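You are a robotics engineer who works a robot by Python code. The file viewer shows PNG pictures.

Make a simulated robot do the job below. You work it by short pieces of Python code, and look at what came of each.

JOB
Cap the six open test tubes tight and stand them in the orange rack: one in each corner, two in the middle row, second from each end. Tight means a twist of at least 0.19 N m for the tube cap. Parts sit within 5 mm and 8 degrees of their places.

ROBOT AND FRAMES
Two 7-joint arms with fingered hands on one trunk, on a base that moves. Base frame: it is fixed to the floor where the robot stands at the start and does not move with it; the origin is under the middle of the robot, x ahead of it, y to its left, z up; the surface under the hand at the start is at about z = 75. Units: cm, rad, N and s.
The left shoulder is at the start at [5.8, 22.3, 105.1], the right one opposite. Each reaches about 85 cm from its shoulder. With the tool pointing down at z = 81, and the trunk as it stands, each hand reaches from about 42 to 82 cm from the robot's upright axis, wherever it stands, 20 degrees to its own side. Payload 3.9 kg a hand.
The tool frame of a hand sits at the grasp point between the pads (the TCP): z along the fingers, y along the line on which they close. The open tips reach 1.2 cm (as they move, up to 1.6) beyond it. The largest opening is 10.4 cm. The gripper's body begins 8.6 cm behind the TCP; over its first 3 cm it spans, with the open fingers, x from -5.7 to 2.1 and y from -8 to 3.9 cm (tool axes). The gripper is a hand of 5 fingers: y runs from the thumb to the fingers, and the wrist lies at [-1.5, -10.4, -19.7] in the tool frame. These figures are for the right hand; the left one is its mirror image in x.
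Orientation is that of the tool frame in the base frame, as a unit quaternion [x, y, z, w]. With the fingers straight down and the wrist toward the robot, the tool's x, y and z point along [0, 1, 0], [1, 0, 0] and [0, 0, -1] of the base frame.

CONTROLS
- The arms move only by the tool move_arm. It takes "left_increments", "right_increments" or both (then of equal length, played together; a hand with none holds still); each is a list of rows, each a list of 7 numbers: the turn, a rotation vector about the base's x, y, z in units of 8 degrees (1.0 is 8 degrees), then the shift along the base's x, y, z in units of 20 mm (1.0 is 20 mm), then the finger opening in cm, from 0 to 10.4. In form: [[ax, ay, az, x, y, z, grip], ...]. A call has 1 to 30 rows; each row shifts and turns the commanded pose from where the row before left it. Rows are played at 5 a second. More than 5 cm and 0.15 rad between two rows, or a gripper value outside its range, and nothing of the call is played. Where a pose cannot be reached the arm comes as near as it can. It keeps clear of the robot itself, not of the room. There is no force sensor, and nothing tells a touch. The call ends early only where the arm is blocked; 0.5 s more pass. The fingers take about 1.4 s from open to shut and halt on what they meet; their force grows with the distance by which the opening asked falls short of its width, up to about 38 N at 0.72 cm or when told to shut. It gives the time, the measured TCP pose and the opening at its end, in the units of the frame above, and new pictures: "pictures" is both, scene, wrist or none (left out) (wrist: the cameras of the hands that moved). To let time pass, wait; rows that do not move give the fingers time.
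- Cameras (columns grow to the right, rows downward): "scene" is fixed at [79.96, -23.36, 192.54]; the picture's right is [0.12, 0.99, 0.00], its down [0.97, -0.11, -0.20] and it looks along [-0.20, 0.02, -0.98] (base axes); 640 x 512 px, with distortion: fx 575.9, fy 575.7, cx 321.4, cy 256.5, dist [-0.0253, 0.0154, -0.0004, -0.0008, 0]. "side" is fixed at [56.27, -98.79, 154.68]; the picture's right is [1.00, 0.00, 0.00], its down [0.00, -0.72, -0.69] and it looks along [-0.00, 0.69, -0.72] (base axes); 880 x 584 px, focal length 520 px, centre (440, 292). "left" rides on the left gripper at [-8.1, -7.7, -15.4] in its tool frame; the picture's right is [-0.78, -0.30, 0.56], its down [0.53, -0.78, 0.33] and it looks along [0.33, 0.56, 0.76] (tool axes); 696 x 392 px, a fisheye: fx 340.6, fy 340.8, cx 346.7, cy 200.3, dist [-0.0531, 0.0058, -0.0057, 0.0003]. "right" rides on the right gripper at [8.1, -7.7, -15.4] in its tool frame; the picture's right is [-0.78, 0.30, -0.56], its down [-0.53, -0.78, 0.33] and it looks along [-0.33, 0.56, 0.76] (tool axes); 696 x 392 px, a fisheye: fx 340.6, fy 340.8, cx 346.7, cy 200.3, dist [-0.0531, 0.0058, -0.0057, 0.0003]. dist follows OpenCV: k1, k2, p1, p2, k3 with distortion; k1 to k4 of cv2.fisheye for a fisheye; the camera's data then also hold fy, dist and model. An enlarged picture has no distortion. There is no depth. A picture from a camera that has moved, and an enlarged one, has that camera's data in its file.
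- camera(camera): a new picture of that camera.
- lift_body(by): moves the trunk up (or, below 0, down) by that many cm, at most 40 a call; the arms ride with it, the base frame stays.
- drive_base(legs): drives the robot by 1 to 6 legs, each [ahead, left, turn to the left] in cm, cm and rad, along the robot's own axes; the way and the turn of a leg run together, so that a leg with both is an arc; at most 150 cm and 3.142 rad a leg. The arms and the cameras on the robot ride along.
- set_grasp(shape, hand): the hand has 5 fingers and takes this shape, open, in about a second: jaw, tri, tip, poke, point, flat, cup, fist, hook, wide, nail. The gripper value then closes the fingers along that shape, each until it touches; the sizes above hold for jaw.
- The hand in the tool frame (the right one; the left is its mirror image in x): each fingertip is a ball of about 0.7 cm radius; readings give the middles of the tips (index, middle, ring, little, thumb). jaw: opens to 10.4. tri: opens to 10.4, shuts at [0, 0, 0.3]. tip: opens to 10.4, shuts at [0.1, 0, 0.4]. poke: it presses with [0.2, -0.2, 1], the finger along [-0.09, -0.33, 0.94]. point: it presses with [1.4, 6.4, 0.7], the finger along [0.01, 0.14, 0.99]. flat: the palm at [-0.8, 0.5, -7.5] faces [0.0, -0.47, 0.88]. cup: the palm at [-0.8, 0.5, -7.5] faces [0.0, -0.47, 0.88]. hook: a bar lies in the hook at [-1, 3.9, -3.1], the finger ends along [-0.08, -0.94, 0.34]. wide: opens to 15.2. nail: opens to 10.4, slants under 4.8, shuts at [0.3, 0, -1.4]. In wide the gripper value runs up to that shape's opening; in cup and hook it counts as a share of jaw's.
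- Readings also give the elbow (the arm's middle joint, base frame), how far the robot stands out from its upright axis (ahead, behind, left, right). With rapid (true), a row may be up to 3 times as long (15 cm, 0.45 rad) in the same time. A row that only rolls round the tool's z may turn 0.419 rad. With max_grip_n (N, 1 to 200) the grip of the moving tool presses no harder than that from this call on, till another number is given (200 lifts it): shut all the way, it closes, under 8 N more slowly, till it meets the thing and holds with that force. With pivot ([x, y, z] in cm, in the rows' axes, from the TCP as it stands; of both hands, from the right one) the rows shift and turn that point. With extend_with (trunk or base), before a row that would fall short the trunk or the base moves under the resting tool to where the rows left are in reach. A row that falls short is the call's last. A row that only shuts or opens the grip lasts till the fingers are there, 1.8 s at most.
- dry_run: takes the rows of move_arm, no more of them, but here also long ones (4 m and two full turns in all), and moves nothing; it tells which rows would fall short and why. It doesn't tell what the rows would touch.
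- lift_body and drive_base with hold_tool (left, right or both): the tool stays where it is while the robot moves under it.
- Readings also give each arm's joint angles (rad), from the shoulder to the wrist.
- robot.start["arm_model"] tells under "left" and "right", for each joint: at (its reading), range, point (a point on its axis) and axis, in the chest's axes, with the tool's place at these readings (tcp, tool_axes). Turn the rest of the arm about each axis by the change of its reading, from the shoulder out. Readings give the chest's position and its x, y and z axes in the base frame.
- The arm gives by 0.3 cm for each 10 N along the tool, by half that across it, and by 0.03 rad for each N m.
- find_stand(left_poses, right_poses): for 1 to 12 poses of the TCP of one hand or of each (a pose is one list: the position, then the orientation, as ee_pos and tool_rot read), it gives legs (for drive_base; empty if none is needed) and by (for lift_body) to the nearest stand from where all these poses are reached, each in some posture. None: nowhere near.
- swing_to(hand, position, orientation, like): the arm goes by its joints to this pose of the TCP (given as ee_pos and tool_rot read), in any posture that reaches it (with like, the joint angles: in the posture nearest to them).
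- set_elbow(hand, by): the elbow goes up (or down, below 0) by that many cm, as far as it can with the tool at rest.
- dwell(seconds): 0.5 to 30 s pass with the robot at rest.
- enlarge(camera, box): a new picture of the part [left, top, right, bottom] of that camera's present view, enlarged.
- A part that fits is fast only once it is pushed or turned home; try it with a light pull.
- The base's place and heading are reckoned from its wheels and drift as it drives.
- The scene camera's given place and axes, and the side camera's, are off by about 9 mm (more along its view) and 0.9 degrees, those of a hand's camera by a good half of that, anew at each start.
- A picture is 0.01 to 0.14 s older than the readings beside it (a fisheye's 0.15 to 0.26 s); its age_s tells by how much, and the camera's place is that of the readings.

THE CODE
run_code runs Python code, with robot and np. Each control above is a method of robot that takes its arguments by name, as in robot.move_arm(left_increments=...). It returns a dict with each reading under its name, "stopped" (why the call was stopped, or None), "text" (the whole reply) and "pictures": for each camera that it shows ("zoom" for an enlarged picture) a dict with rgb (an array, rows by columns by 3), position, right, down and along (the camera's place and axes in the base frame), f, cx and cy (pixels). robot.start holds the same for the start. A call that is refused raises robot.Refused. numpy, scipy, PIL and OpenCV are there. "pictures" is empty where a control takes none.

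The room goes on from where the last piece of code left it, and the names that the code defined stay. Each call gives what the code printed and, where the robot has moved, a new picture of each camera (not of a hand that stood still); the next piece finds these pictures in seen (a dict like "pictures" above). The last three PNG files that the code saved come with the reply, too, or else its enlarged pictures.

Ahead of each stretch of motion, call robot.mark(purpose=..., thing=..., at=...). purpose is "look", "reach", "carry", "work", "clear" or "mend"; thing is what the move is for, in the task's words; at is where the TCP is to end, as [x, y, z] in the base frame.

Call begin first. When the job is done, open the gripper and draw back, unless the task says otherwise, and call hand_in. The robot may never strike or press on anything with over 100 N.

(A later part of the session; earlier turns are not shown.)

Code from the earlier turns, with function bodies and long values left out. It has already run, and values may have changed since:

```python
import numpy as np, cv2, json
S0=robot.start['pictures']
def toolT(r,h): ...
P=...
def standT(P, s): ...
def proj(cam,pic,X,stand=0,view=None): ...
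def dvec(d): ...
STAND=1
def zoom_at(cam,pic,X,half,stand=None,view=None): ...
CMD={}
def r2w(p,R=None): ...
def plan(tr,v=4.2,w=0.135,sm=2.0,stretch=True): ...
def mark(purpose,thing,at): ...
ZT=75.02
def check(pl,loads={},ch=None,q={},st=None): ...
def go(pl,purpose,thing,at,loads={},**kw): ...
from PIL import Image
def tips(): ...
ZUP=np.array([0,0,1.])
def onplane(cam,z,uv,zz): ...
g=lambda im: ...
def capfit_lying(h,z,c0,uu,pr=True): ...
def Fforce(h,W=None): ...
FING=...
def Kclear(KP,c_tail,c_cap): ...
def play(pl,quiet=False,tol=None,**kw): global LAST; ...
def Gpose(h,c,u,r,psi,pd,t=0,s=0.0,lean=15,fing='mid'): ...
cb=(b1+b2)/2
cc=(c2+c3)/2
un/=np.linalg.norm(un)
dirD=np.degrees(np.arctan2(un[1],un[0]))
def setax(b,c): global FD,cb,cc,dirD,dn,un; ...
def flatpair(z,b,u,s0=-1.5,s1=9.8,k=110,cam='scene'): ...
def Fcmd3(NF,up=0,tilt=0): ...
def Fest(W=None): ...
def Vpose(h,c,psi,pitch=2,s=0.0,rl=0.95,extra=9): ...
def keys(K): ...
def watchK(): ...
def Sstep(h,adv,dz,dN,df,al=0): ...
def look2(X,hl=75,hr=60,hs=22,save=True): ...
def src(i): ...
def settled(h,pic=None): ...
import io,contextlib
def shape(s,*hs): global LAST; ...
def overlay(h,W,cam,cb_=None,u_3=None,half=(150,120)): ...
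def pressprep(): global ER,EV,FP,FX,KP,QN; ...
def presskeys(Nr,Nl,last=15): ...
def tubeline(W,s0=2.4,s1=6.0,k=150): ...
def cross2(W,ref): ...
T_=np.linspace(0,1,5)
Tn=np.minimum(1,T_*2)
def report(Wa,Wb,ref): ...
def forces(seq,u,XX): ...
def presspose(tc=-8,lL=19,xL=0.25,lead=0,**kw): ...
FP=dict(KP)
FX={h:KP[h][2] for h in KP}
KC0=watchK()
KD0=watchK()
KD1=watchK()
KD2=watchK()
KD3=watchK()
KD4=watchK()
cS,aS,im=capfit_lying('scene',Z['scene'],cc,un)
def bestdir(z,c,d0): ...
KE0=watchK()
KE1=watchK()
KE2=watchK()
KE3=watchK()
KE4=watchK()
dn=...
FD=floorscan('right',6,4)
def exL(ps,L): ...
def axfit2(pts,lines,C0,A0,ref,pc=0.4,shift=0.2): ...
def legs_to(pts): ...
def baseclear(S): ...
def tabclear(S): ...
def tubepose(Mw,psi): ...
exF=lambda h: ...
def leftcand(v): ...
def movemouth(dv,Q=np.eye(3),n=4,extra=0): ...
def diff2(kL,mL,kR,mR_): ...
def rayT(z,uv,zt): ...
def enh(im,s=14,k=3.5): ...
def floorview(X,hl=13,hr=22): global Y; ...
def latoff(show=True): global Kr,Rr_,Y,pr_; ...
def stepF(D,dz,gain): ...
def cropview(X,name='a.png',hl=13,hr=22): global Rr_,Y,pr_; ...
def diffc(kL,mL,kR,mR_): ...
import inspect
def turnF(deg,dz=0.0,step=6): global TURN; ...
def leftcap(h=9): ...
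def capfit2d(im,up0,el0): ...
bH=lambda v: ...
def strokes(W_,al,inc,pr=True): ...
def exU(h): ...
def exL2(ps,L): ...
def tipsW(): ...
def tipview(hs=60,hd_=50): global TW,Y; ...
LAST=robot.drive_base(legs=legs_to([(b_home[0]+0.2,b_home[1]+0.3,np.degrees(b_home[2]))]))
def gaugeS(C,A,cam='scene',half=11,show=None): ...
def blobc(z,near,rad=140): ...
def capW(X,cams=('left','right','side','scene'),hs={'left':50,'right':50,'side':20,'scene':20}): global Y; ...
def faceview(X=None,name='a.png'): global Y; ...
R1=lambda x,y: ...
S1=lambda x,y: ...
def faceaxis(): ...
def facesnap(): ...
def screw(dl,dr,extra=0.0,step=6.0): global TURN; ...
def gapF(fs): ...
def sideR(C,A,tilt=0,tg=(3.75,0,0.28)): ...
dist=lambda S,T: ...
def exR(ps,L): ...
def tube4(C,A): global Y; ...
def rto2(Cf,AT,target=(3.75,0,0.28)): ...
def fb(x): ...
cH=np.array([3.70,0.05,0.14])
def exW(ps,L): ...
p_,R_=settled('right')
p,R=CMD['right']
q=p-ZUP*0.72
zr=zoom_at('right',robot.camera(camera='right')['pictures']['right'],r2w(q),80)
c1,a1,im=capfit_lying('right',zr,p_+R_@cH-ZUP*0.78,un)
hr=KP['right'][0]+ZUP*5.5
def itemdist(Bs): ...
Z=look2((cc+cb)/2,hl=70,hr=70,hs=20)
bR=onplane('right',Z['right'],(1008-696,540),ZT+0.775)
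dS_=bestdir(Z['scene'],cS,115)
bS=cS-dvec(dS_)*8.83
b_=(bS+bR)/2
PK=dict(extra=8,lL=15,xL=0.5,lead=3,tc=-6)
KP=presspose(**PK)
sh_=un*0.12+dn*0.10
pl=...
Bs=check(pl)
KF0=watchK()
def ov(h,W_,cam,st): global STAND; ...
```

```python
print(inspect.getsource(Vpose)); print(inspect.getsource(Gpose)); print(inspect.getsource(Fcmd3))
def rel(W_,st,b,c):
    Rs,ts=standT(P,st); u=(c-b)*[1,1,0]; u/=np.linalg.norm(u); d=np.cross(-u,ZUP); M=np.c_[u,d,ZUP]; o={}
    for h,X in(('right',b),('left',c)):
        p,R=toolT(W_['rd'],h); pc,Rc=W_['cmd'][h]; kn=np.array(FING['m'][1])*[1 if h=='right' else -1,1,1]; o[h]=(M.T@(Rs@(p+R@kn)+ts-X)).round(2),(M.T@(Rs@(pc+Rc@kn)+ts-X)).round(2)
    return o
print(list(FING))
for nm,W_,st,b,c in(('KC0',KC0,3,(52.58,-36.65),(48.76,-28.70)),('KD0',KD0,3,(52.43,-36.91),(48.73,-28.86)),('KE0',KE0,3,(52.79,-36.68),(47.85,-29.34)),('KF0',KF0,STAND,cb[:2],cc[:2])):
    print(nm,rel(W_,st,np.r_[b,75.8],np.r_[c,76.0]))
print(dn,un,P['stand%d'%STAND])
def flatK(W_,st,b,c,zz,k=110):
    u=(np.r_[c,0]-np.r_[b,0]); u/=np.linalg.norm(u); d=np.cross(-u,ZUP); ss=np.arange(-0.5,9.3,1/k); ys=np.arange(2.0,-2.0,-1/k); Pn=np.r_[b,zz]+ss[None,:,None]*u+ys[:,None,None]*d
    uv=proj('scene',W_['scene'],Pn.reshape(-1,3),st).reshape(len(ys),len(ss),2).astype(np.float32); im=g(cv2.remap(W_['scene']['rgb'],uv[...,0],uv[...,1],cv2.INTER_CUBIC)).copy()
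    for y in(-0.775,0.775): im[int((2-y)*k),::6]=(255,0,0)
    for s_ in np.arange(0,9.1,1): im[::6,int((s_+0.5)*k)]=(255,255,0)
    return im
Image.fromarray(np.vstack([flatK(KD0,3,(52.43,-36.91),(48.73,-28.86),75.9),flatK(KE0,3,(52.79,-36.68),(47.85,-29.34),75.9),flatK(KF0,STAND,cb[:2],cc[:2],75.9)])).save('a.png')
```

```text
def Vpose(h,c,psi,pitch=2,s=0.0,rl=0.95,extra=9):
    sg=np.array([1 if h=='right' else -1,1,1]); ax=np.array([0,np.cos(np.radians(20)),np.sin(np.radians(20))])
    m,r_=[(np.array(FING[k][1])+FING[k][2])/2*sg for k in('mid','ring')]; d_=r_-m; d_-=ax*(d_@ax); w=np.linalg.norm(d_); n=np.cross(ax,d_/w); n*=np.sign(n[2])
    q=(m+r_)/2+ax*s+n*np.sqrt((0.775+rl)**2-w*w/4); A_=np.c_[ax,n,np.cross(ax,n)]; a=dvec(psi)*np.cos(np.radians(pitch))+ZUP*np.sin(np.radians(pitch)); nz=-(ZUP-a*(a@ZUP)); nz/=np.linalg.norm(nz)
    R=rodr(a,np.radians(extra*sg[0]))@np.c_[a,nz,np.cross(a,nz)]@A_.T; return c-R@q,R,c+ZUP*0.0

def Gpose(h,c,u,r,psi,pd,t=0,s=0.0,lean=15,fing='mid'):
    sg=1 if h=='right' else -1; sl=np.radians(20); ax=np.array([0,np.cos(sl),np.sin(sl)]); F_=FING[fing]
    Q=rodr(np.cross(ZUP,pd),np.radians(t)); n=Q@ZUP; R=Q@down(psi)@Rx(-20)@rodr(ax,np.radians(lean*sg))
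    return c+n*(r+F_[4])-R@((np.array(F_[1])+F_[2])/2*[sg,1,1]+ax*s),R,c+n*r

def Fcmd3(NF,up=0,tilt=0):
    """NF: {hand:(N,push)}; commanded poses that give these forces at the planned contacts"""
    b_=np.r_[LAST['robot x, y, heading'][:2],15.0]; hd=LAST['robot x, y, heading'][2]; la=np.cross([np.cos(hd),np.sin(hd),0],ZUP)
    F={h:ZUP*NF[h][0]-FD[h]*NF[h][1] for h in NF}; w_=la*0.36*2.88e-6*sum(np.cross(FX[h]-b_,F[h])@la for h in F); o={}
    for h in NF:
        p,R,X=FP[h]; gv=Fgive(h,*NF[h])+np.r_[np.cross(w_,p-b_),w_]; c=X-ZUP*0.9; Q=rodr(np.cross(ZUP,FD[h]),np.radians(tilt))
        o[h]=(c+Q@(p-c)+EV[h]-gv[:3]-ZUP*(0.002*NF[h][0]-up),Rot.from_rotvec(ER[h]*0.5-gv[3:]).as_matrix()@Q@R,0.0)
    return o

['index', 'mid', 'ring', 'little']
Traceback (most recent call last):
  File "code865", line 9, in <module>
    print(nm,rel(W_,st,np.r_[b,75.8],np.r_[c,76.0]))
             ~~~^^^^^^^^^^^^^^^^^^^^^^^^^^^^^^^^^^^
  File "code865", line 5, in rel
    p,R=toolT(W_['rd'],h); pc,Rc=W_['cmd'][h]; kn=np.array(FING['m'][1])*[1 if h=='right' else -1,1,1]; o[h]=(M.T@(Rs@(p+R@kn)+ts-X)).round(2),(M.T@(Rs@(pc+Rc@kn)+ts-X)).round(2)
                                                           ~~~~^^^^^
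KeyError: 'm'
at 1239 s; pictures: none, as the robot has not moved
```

```python
def rel(W_,st,b,c):
    Rs,ts=standT(P,st); u=(c-b)*[1,1,0]; u/=np.linalg.norm(u); d=np.cross(-u,ZUP); M=np.c_[u,d,ZUP]; o={}
    for h,X in(('right',b),('left',c)):
        p,R=toolT(W_['rd'],h); pc,Rc=W_['cmd'][h]; kn=np.array(FING['mid'][1])*[1 if h=='right' else -1,1,1]; o[h]=(M.T@(Rs@(p+R@kn)+ts-X)).round(2),(M.T@(Rs@(pc+Rc@kn)+ts-X)).round(2)
    return o
for nm,W_,st,b,c in(('KC0',KC0,3,(52.58,-36.65),(48.76,-28.70)),('KD0',KD0,3,(52.43,-36.91),(48.73,-28.86)),('KE0',KE0,3,(52.79,-36.68),(47.85,-29.34)),('KF0',KF0,STAND,cb[:2],cc[:2])):
    print(nm,W_['rd']['robot x, y, heading'],rel(W_,st,np.r_[b,75.8],np.r_[c,76.0]))
print(dn,un,P['stand%d'%STAND]); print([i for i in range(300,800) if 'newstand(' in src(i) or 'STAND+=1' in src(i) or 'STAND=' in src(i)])
def flatK(W_,st,b,c,zz,k=110):
    u=(np.r_[c,0]-np.r_[b,0]); u/=np.linalg.norm(u); d=np.cross(-u,ZUP); ss=np.arange(-0.5,9.3,1/k); ys=np.arange(2.0,-2.0,-1/k); Pn=np.r_[b,zz]+ss[None,:,None]*u+ys[:,None,None]*d
    uv=proj('scene',W_['scene'],Pn.reshape(-1,3),st).reshape(len(ys),len(ss),2).astype(np.float32); im=g(cv2.remap(W_['scene']['rgb'],uv[...,0],uv[...,1],cv2.INTER_CUBIC)).copy()
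    for y in(-0.775,0.775): im[int((2-y)*k),::6]=(255,0,0)
    for s_ in np.arange(0,9.1,1): im[::6,int((s_+0.5)*k)]=(255,255,0)
    return im
Image.fromarray(np.vstack([flatK(KD0,3,(52.43,-36.91),(48.73,-28.86),75.9),flatK(KE0,3,(52.79,-36.68),(47.85,-29.34),75.9),flatK(KF0,STAND,cb[:2],cc[:2],75.9)])).save('a.png')
```

```text
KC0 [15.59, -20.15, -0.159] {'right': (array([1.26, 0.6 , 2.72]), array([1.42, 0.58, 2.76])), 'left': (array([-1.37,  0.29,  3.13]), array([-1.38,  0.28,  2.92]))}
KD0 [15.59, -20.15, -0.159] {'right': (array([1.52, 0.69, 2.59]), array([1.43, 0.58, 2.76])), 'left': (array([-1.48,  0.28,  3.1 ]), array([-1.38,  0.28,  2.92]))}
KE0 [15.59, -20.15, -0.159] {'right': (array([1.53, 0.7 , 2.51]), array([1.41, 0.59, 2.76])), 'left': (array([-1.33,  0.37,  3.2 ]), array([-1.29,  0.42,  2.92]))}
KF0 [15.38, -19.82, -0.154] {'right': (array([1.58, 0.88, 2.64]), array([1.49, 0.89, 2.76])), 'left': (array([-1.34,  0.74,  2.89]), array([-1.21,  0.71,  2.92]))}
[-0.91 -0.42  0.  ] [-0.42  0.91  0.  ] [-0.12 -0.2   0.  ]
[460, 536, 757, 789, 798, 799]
at 1239 s; pictures: a.png
```

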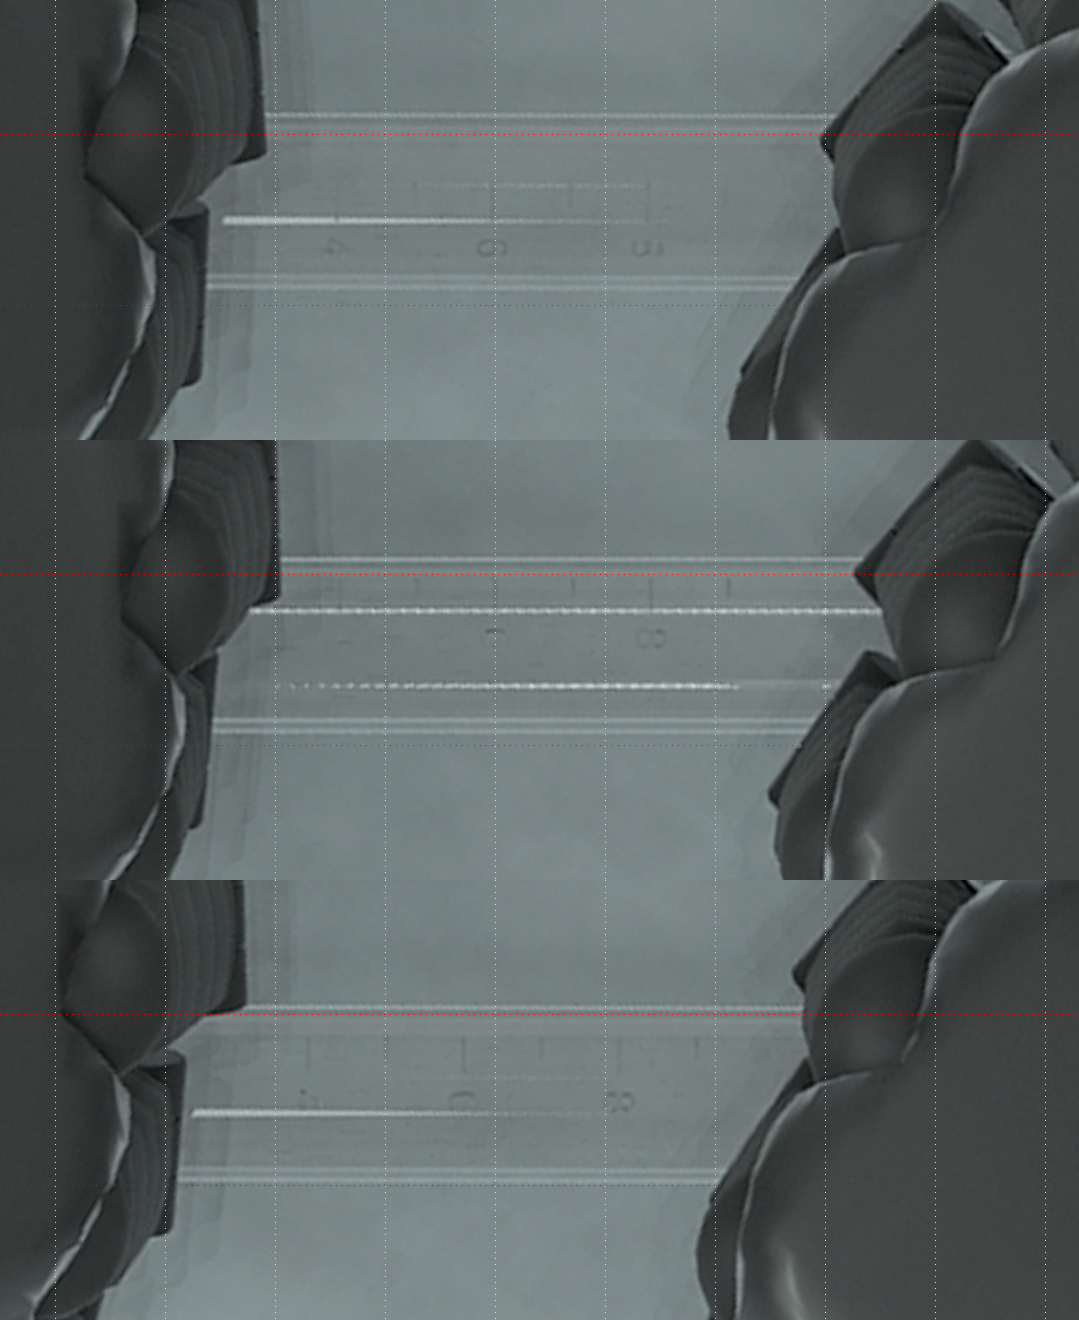

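```python
SHF={'right':-dn*0.36,'left':-dn*0.44+un*0.2}
pl={h:[(*CMD[h],0.0),(CMD[h][0]+SHF[h]*0.6,CMD[h][1],0.0),(CMD[h][0]+SHF[h],CMD[h][1],0.0),(CMD[h][0]+SHF[h],CMD[h][1],0.0)] for h in SHF}
mark('reach','tube cap',pl['left'][-1][0]); play(pl)
def prepF(extra):
    pressprep()
    for h in KP: s_=extra[h]+(sh_ if h=='left' else 0); KP[h]=(KP[h][0]+s_,KP[h][1],KP[h][2]+s_); FP[h]=KP[h]; FX[h]=KP[h][2]
KF0=watchK(); prepF(SHF); print({h:(CMD[h][0]-KP[h][0]).round(2) for h in KP})
Image.fromarray(np.vstack([flatK(KD0,2,(52.43,-36.91),(48.73,-28.86),75.9),flatK(KE0,2,(52.79,-36.68),(47.85,-29.34),75.9),flatK(KF0,STAND,cb[:2],cc[:2],75.9)])).save('a.png')
Image.fromarray(np.hstack([ov('left',KD0,'side',2),ov('left',KE0,'side',2),ov('left',KF0,'side',STAND)])).save('b.png')
sv=(cb.copy(),cc.copy()); FXs=dict(FX); KPs=dict(KP)
for nm,seq,b,c,PKo in(('B stroke 1',[KD0,KD1,KD2,KD3,KD4],(52.43,-36.91),(48.73,-28.86),dict(PK,tc=-8,lead=4)),('B stroke 2',[KE0,KE1,KE2,KE3,KE4],(52.79,-36.68),(47.85,-29.34),PK)):
    setax(np.r_[b,75.8],np.r_[c,76]); KPe=presspose(**PKo); FXe={h:KPe[h][2] for h in KPe}; print(nm)
    for n in range(2,6):
        s=io.StringIO()
        with contextlib.redirect_stdout(s): forces(seq[:n],un,FXe)
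        print('  ',' || '.join(l.split('|')[0] for l in s.getvalue().split('\n') if l))
setax(*sv)
```

```text
right t=1239.9 pos [ 49.8  -37.61  75.06] err [ 0.04 -0.06 -0.15] rot err [ 0. -0.  0.] grip 0.00
left t=1239.9 pos [ 47.14 -27.38  75.49] err [0.11 0.1  0.07] rot err [ 0.  0. -0.] grip 9.63
{'left': array([-0.12, -0.04, -0.14]), 'right': array([-0.02,  0.04,  0.14])} {'left': array([-0., -0.,  0.]), 'right': array([-0.,  0., -0.])}
{'right': array([-0. , -0. ,  1.1]), 'left': array([-0. ,  0. ,  0.9])}
tail [ 52.43 -36.91] cap [ 48.73 -28.86] len 8.86 dir 114.7
B stroke 1
   right give along push -0.01 axial 0.08 up 1.63 -> N 39.6 push 14.6 ax 2.8  || left give along push 0.35 axial -0.36 up 1.86 -> N 39.1 push 3.5 ax 4.2 
   right give along push 0.10 axial 0.06 up 1.62 -> N 40.5 push 17.9 ax 2.5  || left give along push 0.41 axial -0.28 up 1.82 -> N 38.6 push 4.7 ax 6.2 
   right give along push 0.03 axial 0.04 up 1.67 -> N 41.4 push 16.4 ax 2.0  || left give along push 0.60 axial -0.36 up 1.88 -> N 39.8 push 7.9 ax 5.4 
   right give along push -0.25 axial 0.06 up 1.77 -> N 41.7 push 9.5 ax 2.5  || left give along push 0.56 axial -0.40 up 1.89 -> N 39.7 push 7.3 ax 4.5 
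tail [ 52.79 -36.68] cap [ 47.85 -29.34] len 8.85 dir 123.9
B stroke 2
   right give along push 0.02 axial -0.09 up 1.72 -> N 42.6 push 15.9 ax 1.6  || left give along push 0.36 axial -0.40 up 1.85 -> N 39.5 push 4.9 ax 3.6 
   right give along push -0.05 axial -0.08 up 1.73 -> N 42.6 push 14.1 ax 1.6  || left give along push 0.57 axial -0.29 up 1.85 -> N 40.2 push 9.8 ax 8.5 
   right give along push -0.22 axial -0.13 up 1.94 -> N 46.4 push 11.0 ax 0.6  || left give along push 0.48 axial -0.32 up 1.89 -> N 41.1 push 7.6 ax 7.6 
   right give along push -0.10 axial -0.10 up 1.96 -> N 48.0 push 14.8 ax 1.9  || left give along push 0.63 axial -0.37 up 1.94 -> N 41.9 push 10.6 ax 7.8 
tail [ 52.21 -36.51] cap [ 48.5  -28.59] len 8.75 dir 115.1
at 1240 s; pictures: scene, right, left, side, a.png, b.png
```

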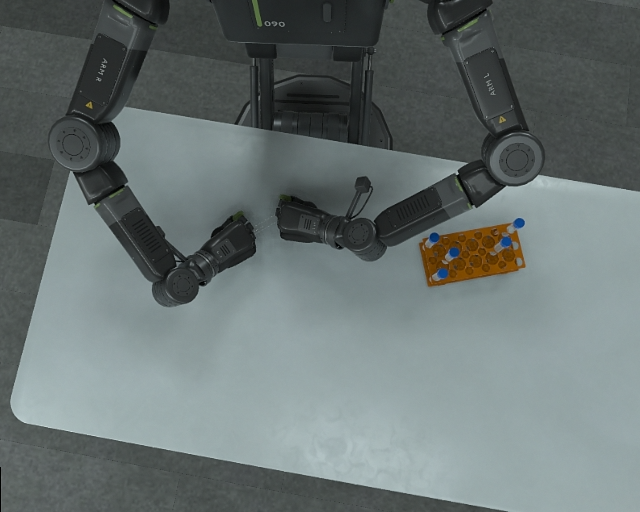

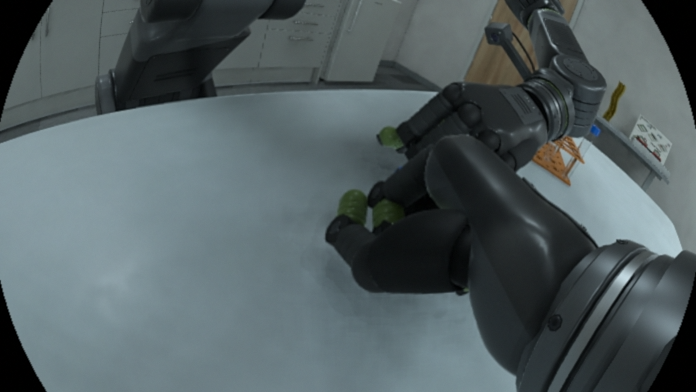

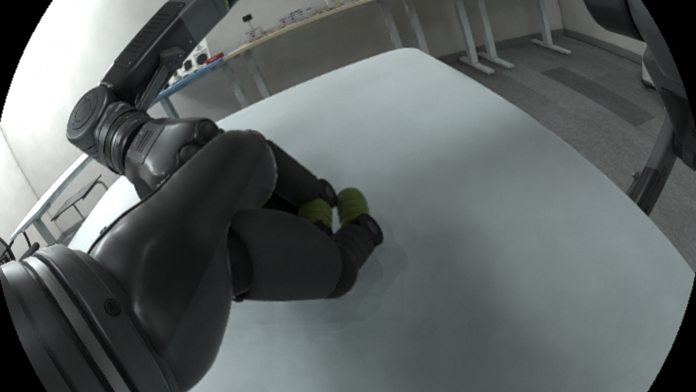

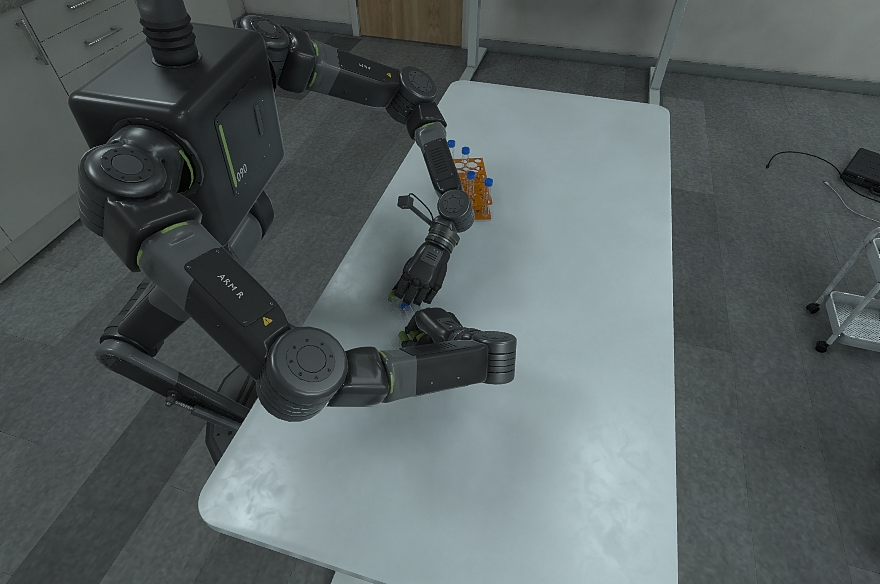

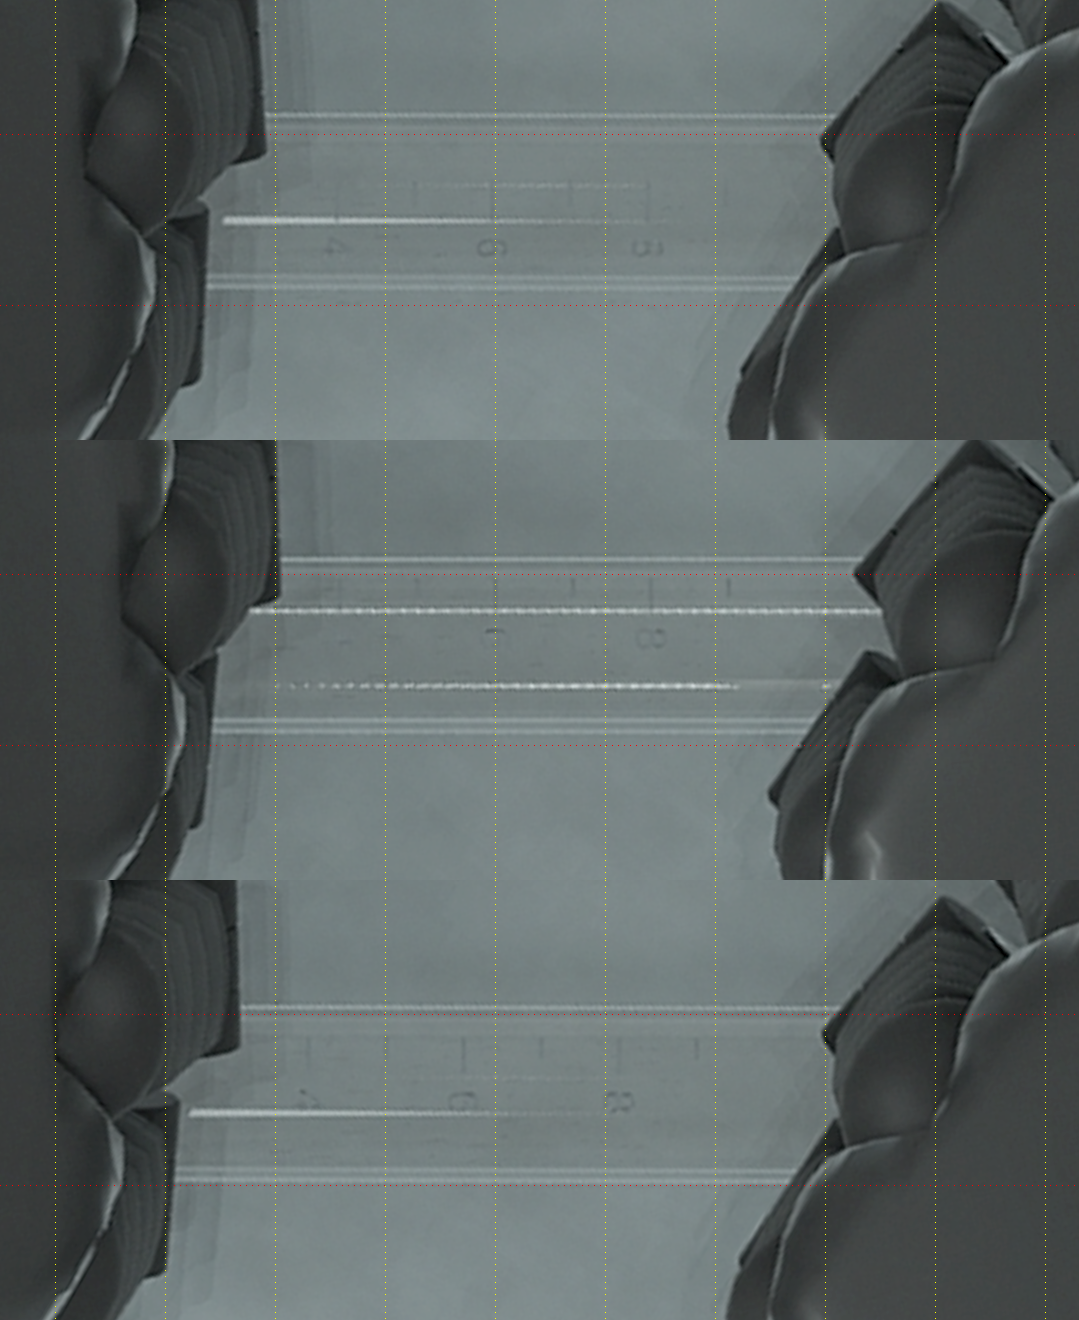

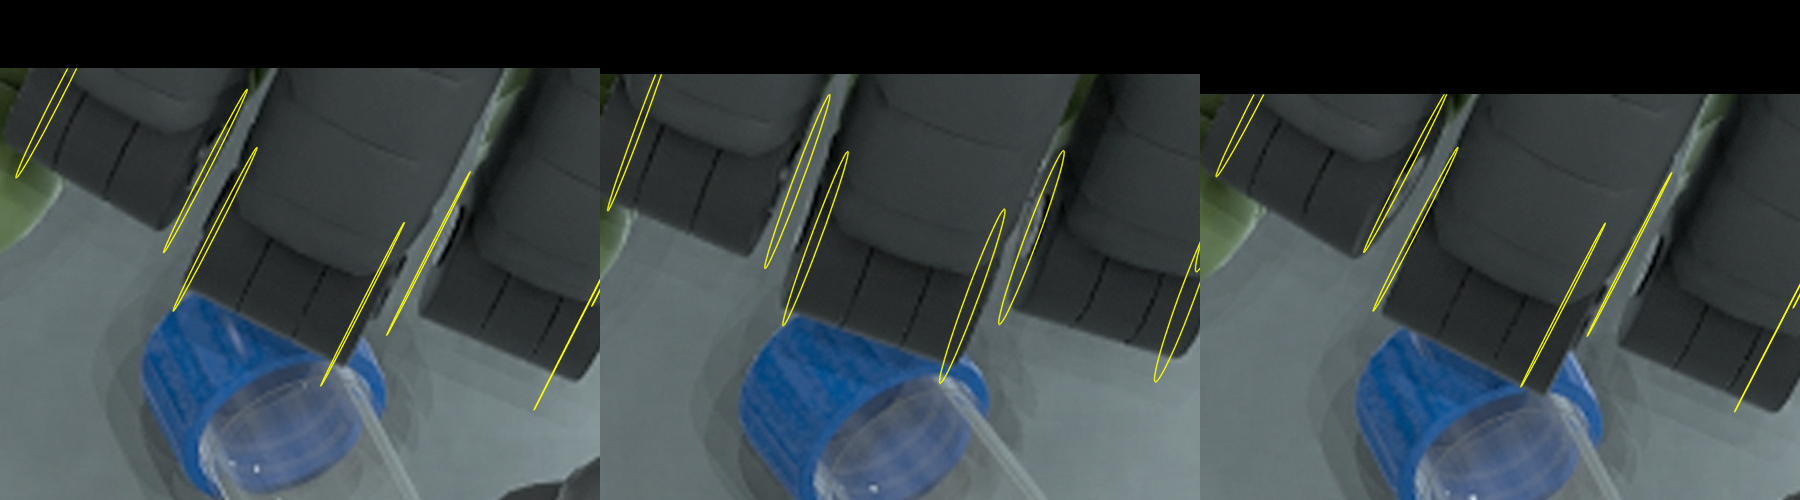

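```python
FD['left']=dvec(dirD+90+2); pl=presskeys(36,35)
for h in pl: print(h,(pl[h][-1][0]-CMD[h][0]).round(2),(KE1['cmd'][h][0]-KE0['cmd'][h][0]).round(2),(KD1['cmd'][h][0]-KD0['cmd'][h][0]).round(2))
assert all(abs((pl[h][-1][0]-CMD[h][0])[2]-(KE1['cmd'][h][0]-KE0['cmd'][h][0])[2])<0.25 for h in pl)
go(pl,'work','tube cap',FP['left'][0]); print(LAST['stopped'])
KF1=watchK(); report(KF0,KF1,KF0); forces([KF0,KF1],un,FX); Image.fromarray(np.vstack([flatK(W_,STAND,cb[:2],cc[:2],75.9) for W_ in(KF0,KF1)])).save('c.png')
```

```text
left [-1.15 -0.29 -2.93] [-1.   -0.4  -2.99] [-1.22 -0.04 -3.  ]
right [-0.14 -0.09 -2.68] [ 0.06 -0.15 -2.6 ] [ 0.04 -0.1  -2.54]
rows 10 | every row is in reach
left t=1242.4 pos [ 46.39 -28.09  74.55] err [ 0.5  -0.32  2.05] rot err [-0.03 -0.03  0.01] grip 9.63
right t=1242.4 pos [ 49.65 -37.43  74.14] err [0.04 0.2  1.61] rot err [ 0.03 -0.04  0.01] grip 0.00
None
right tcp [-0.09  0.14 -0.98] corr [ 0.06 -0.04 -0.06] contact fwd -0.02 ax 0.16 up -0.97 | d(err) [0.06 0.23 1.7 ] along FD 0.15
left tcp [-0.63 -0.59 -0.9 ] corr [0.12 0.12 0.04] contact fwd 0.86 ax -0.26 up -0.87 | d(err) [ 0.52 -0.31  2.03] along FD -0.32
right N 42 push 13 axial 4 | give [0.01 0.24 1.76] [ 33. -38.   5.] resid [ 0.5 -0.5 -0.  -0.2  0.   1. ] | real-plan [-0.11  0.12  0.03] [ 4. -4.  2.]
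left N 41 push 2 axial 4 | give [ 0.38 -0.36  1.92] [-34. -29.   8.] resid [ 0.3  1.1  0.5  1.8 -0.4 -0.9] | real-plan [-0.64 -0.61  0.03] [ -5. -11. -10.]
tail N 38 push 6.9 ax 3 | cap N 38 push 5.1 ax 0 | twist 0.102 chi2 8.5
tail moved -0.07 cap moved 0.25 (15 deg)
along tube 8.72 along link -0.13 dist 1.97 slope -7.1
right give along push -0.15 axial 0.18 up 1.70 -> N 40.2 push 11.6 ax 4.7 | per N [-0.02  0.05] per push [ 0.04 -0.01] resid [ 0.2 -0.2  0.  -0.2  0.1  1.1]
left give along push 0.34 axial -0.50 up 2.03 -> N 42.2 push 3.1 ax 1.8 | per N [0.   0.05] per push [0.05 0.  ] resid [ 0.1  0.4  0.2  1.6 -0.1 -0.9]
at 1242 s; pictures: scene, right, left, side, a.png, b.png, c.png
```

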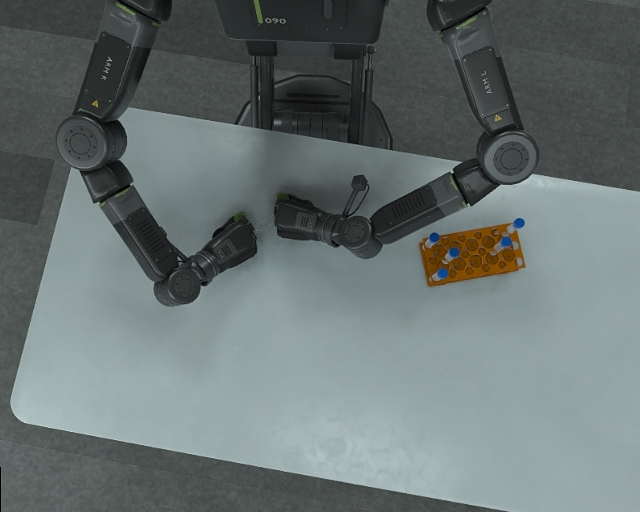

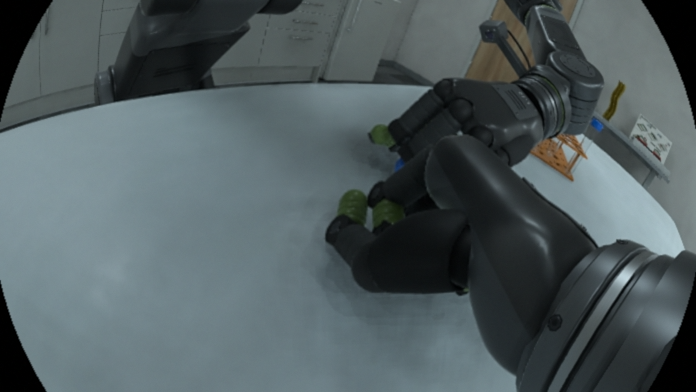

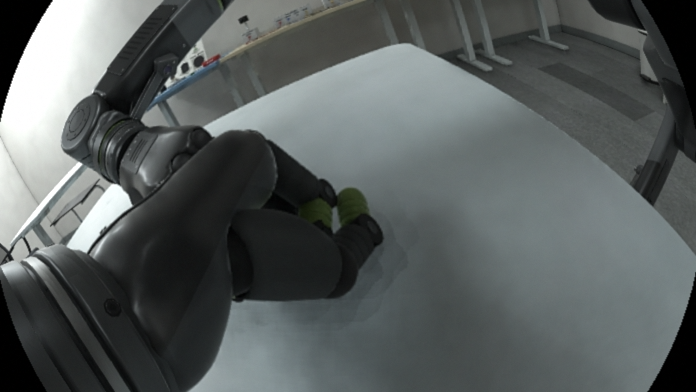

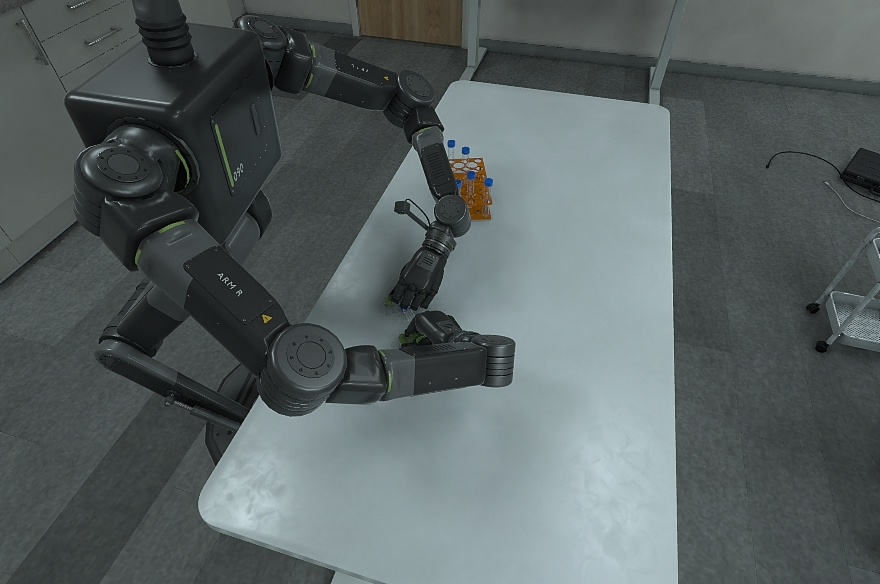

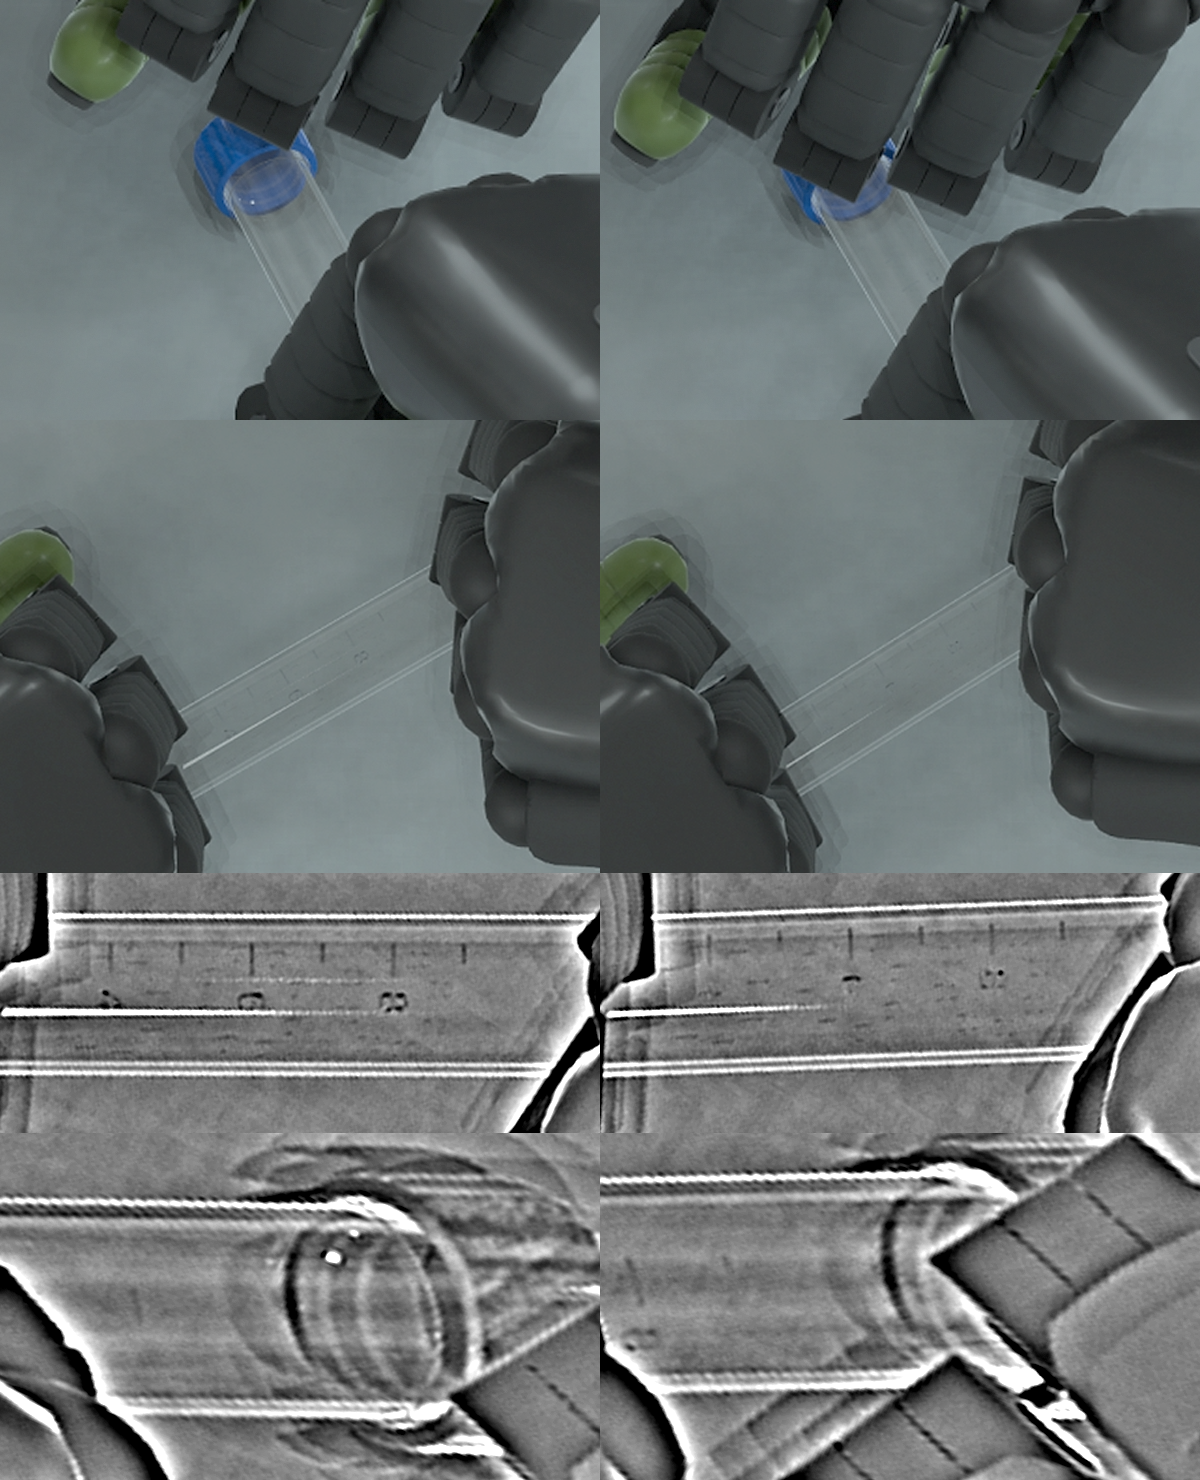

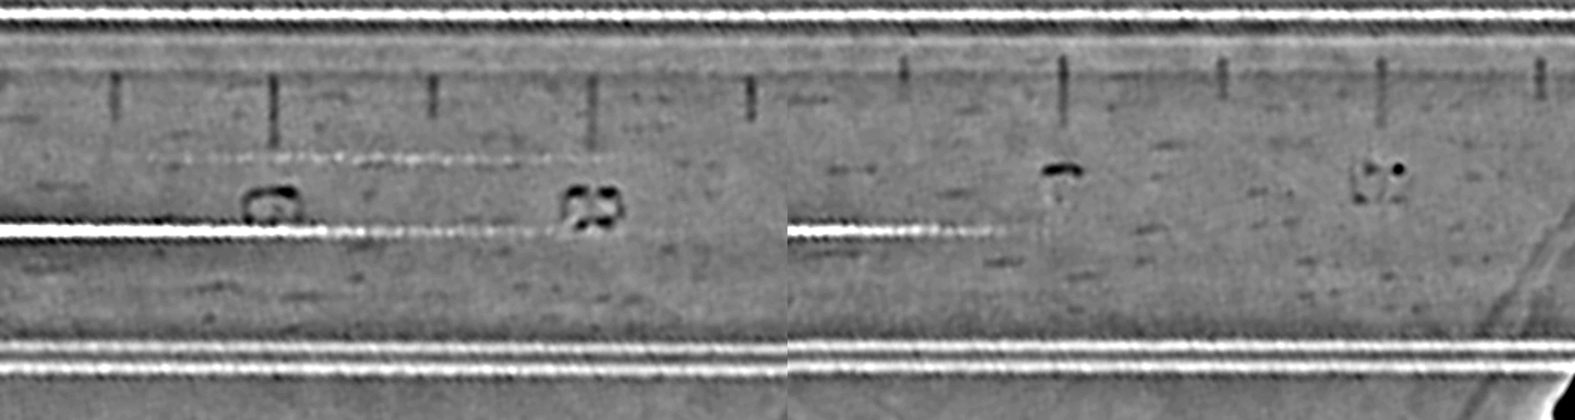

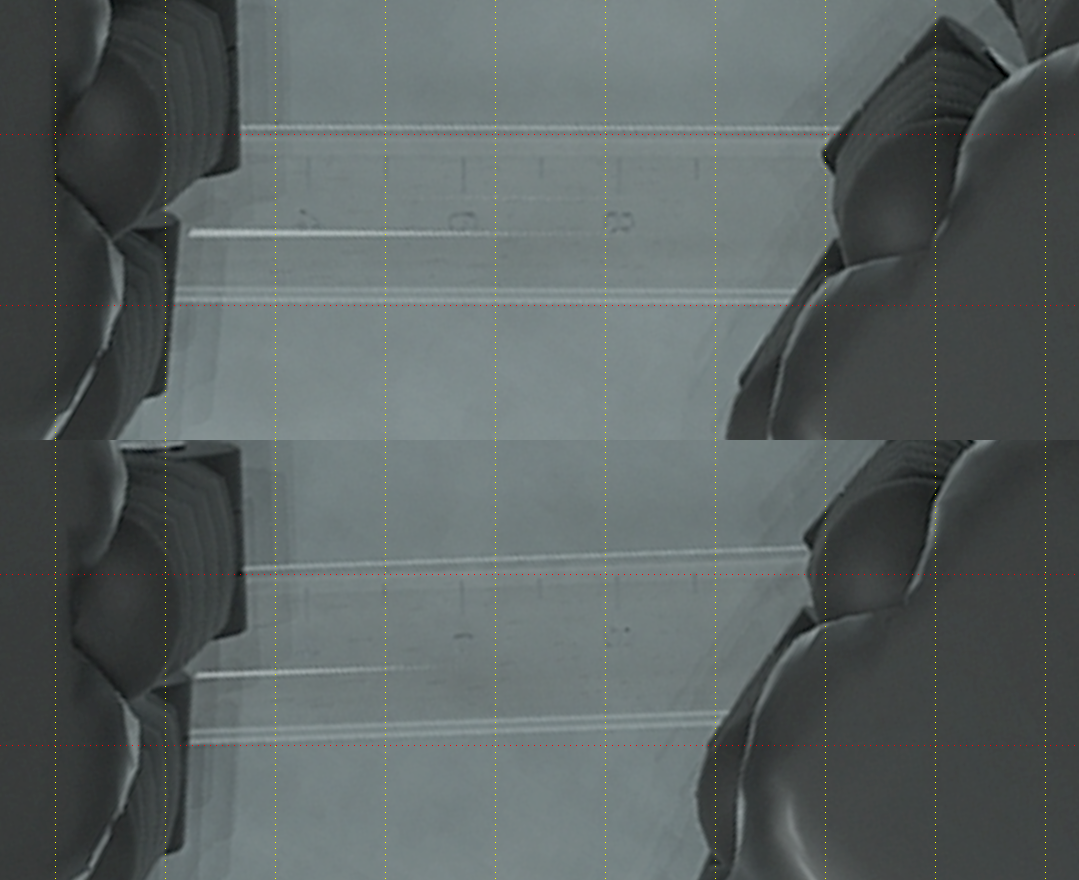

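```python
FD['left']=dvec(dirD+90+3.5)
pl={'left':[Sstep('left',0.62*t,-0.02*t,0*n,6*t) for t,n in zip(T_,Tn)],'right':[Sstep('right',0.03*t,0.1*n,2.1*n,1.5*t) for t,n in zip(T_,Tn)]}
mark('work','tube cap',FP['left'][0]); play(pl); print(LAST['stopped'])
KF2=watchK(); report(KF1,KF2,KF0); forces([KF0,KF1,KF2],un,FX)
```

```text
left t=1243.8 pos [ 46.37 -28.11  74.47] err [ 1.03 -0.05  1.95] rot err [-0.03 -0.03  0.02] grip 9.63
right t=1243.8 pos [ 49.65 -37.48  73.99] err [0.01 0.14 1.56] rot err [ 0.04 -0.04  0.01] grip 0.00
None
right tcp [ 0.02 -0.06 -0.02] corr [ 0.02 -0.01  0.13] contact fwd -0.02 ax -0.07 up -0.01 | d(err) [-0.01 -0.07  0.08] along FD -0.04
left tcp [-0.23 -0.04 -0.  ] corr [-0.21 -0.02  0.08] contact fwd 0.23 ax 0.06 up 0.00 | d(err) [ 0.31  0.26 -0.02] along FD -0.40
right N 43 push 15 axial 3 | give [-0.01  0.18  1.71] [ 40. -43.   5.] resid [ 0.3 -0.6  0.7 -1.1  0.5  1. ] | real-plan [-0.11  0.07 -0.12] [ 9. -7.  0.]
left N 39 push 13 axial 5 | give [ 0.91 -0.09  1.82] [-34. -30.  18.] resid [-0.   0.8  0.7  1.4  0.5 -0.3] | real-plan [-0.66 -0.63 -0.05] [ -2. -13.  -8.]
tail N 41 push 15.1 ax 1 | cap N 36 push 12.4 ax -0 | twist 0.234 chi2 14.1
tail moved -0.05 cap moved 0.41 (24 deg)
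along tube 8.57 along link 0.06 dist 1.91 slope -6.7
right give along push -0.11 axial 0.12 up 1.78 -> N 42.7 push 13.6 ax 3.4 | per N [-0.02  0.05] per push [ 0.04 -0.01] resid [ 0.1 -0.2  0.2 -0.8  0.4  1. ]
left give along push 0.73 axial -0.40 up 2.00 -> N 42.2 push 10.8 ax 6.0 | per N [0.   0.05] per push [0.05 0.  ] resid [ 0.1  0.3  0.2  1.1  0.2 -0.9]
at 1244 s; pictures: scene, side, a.png, b.png
```

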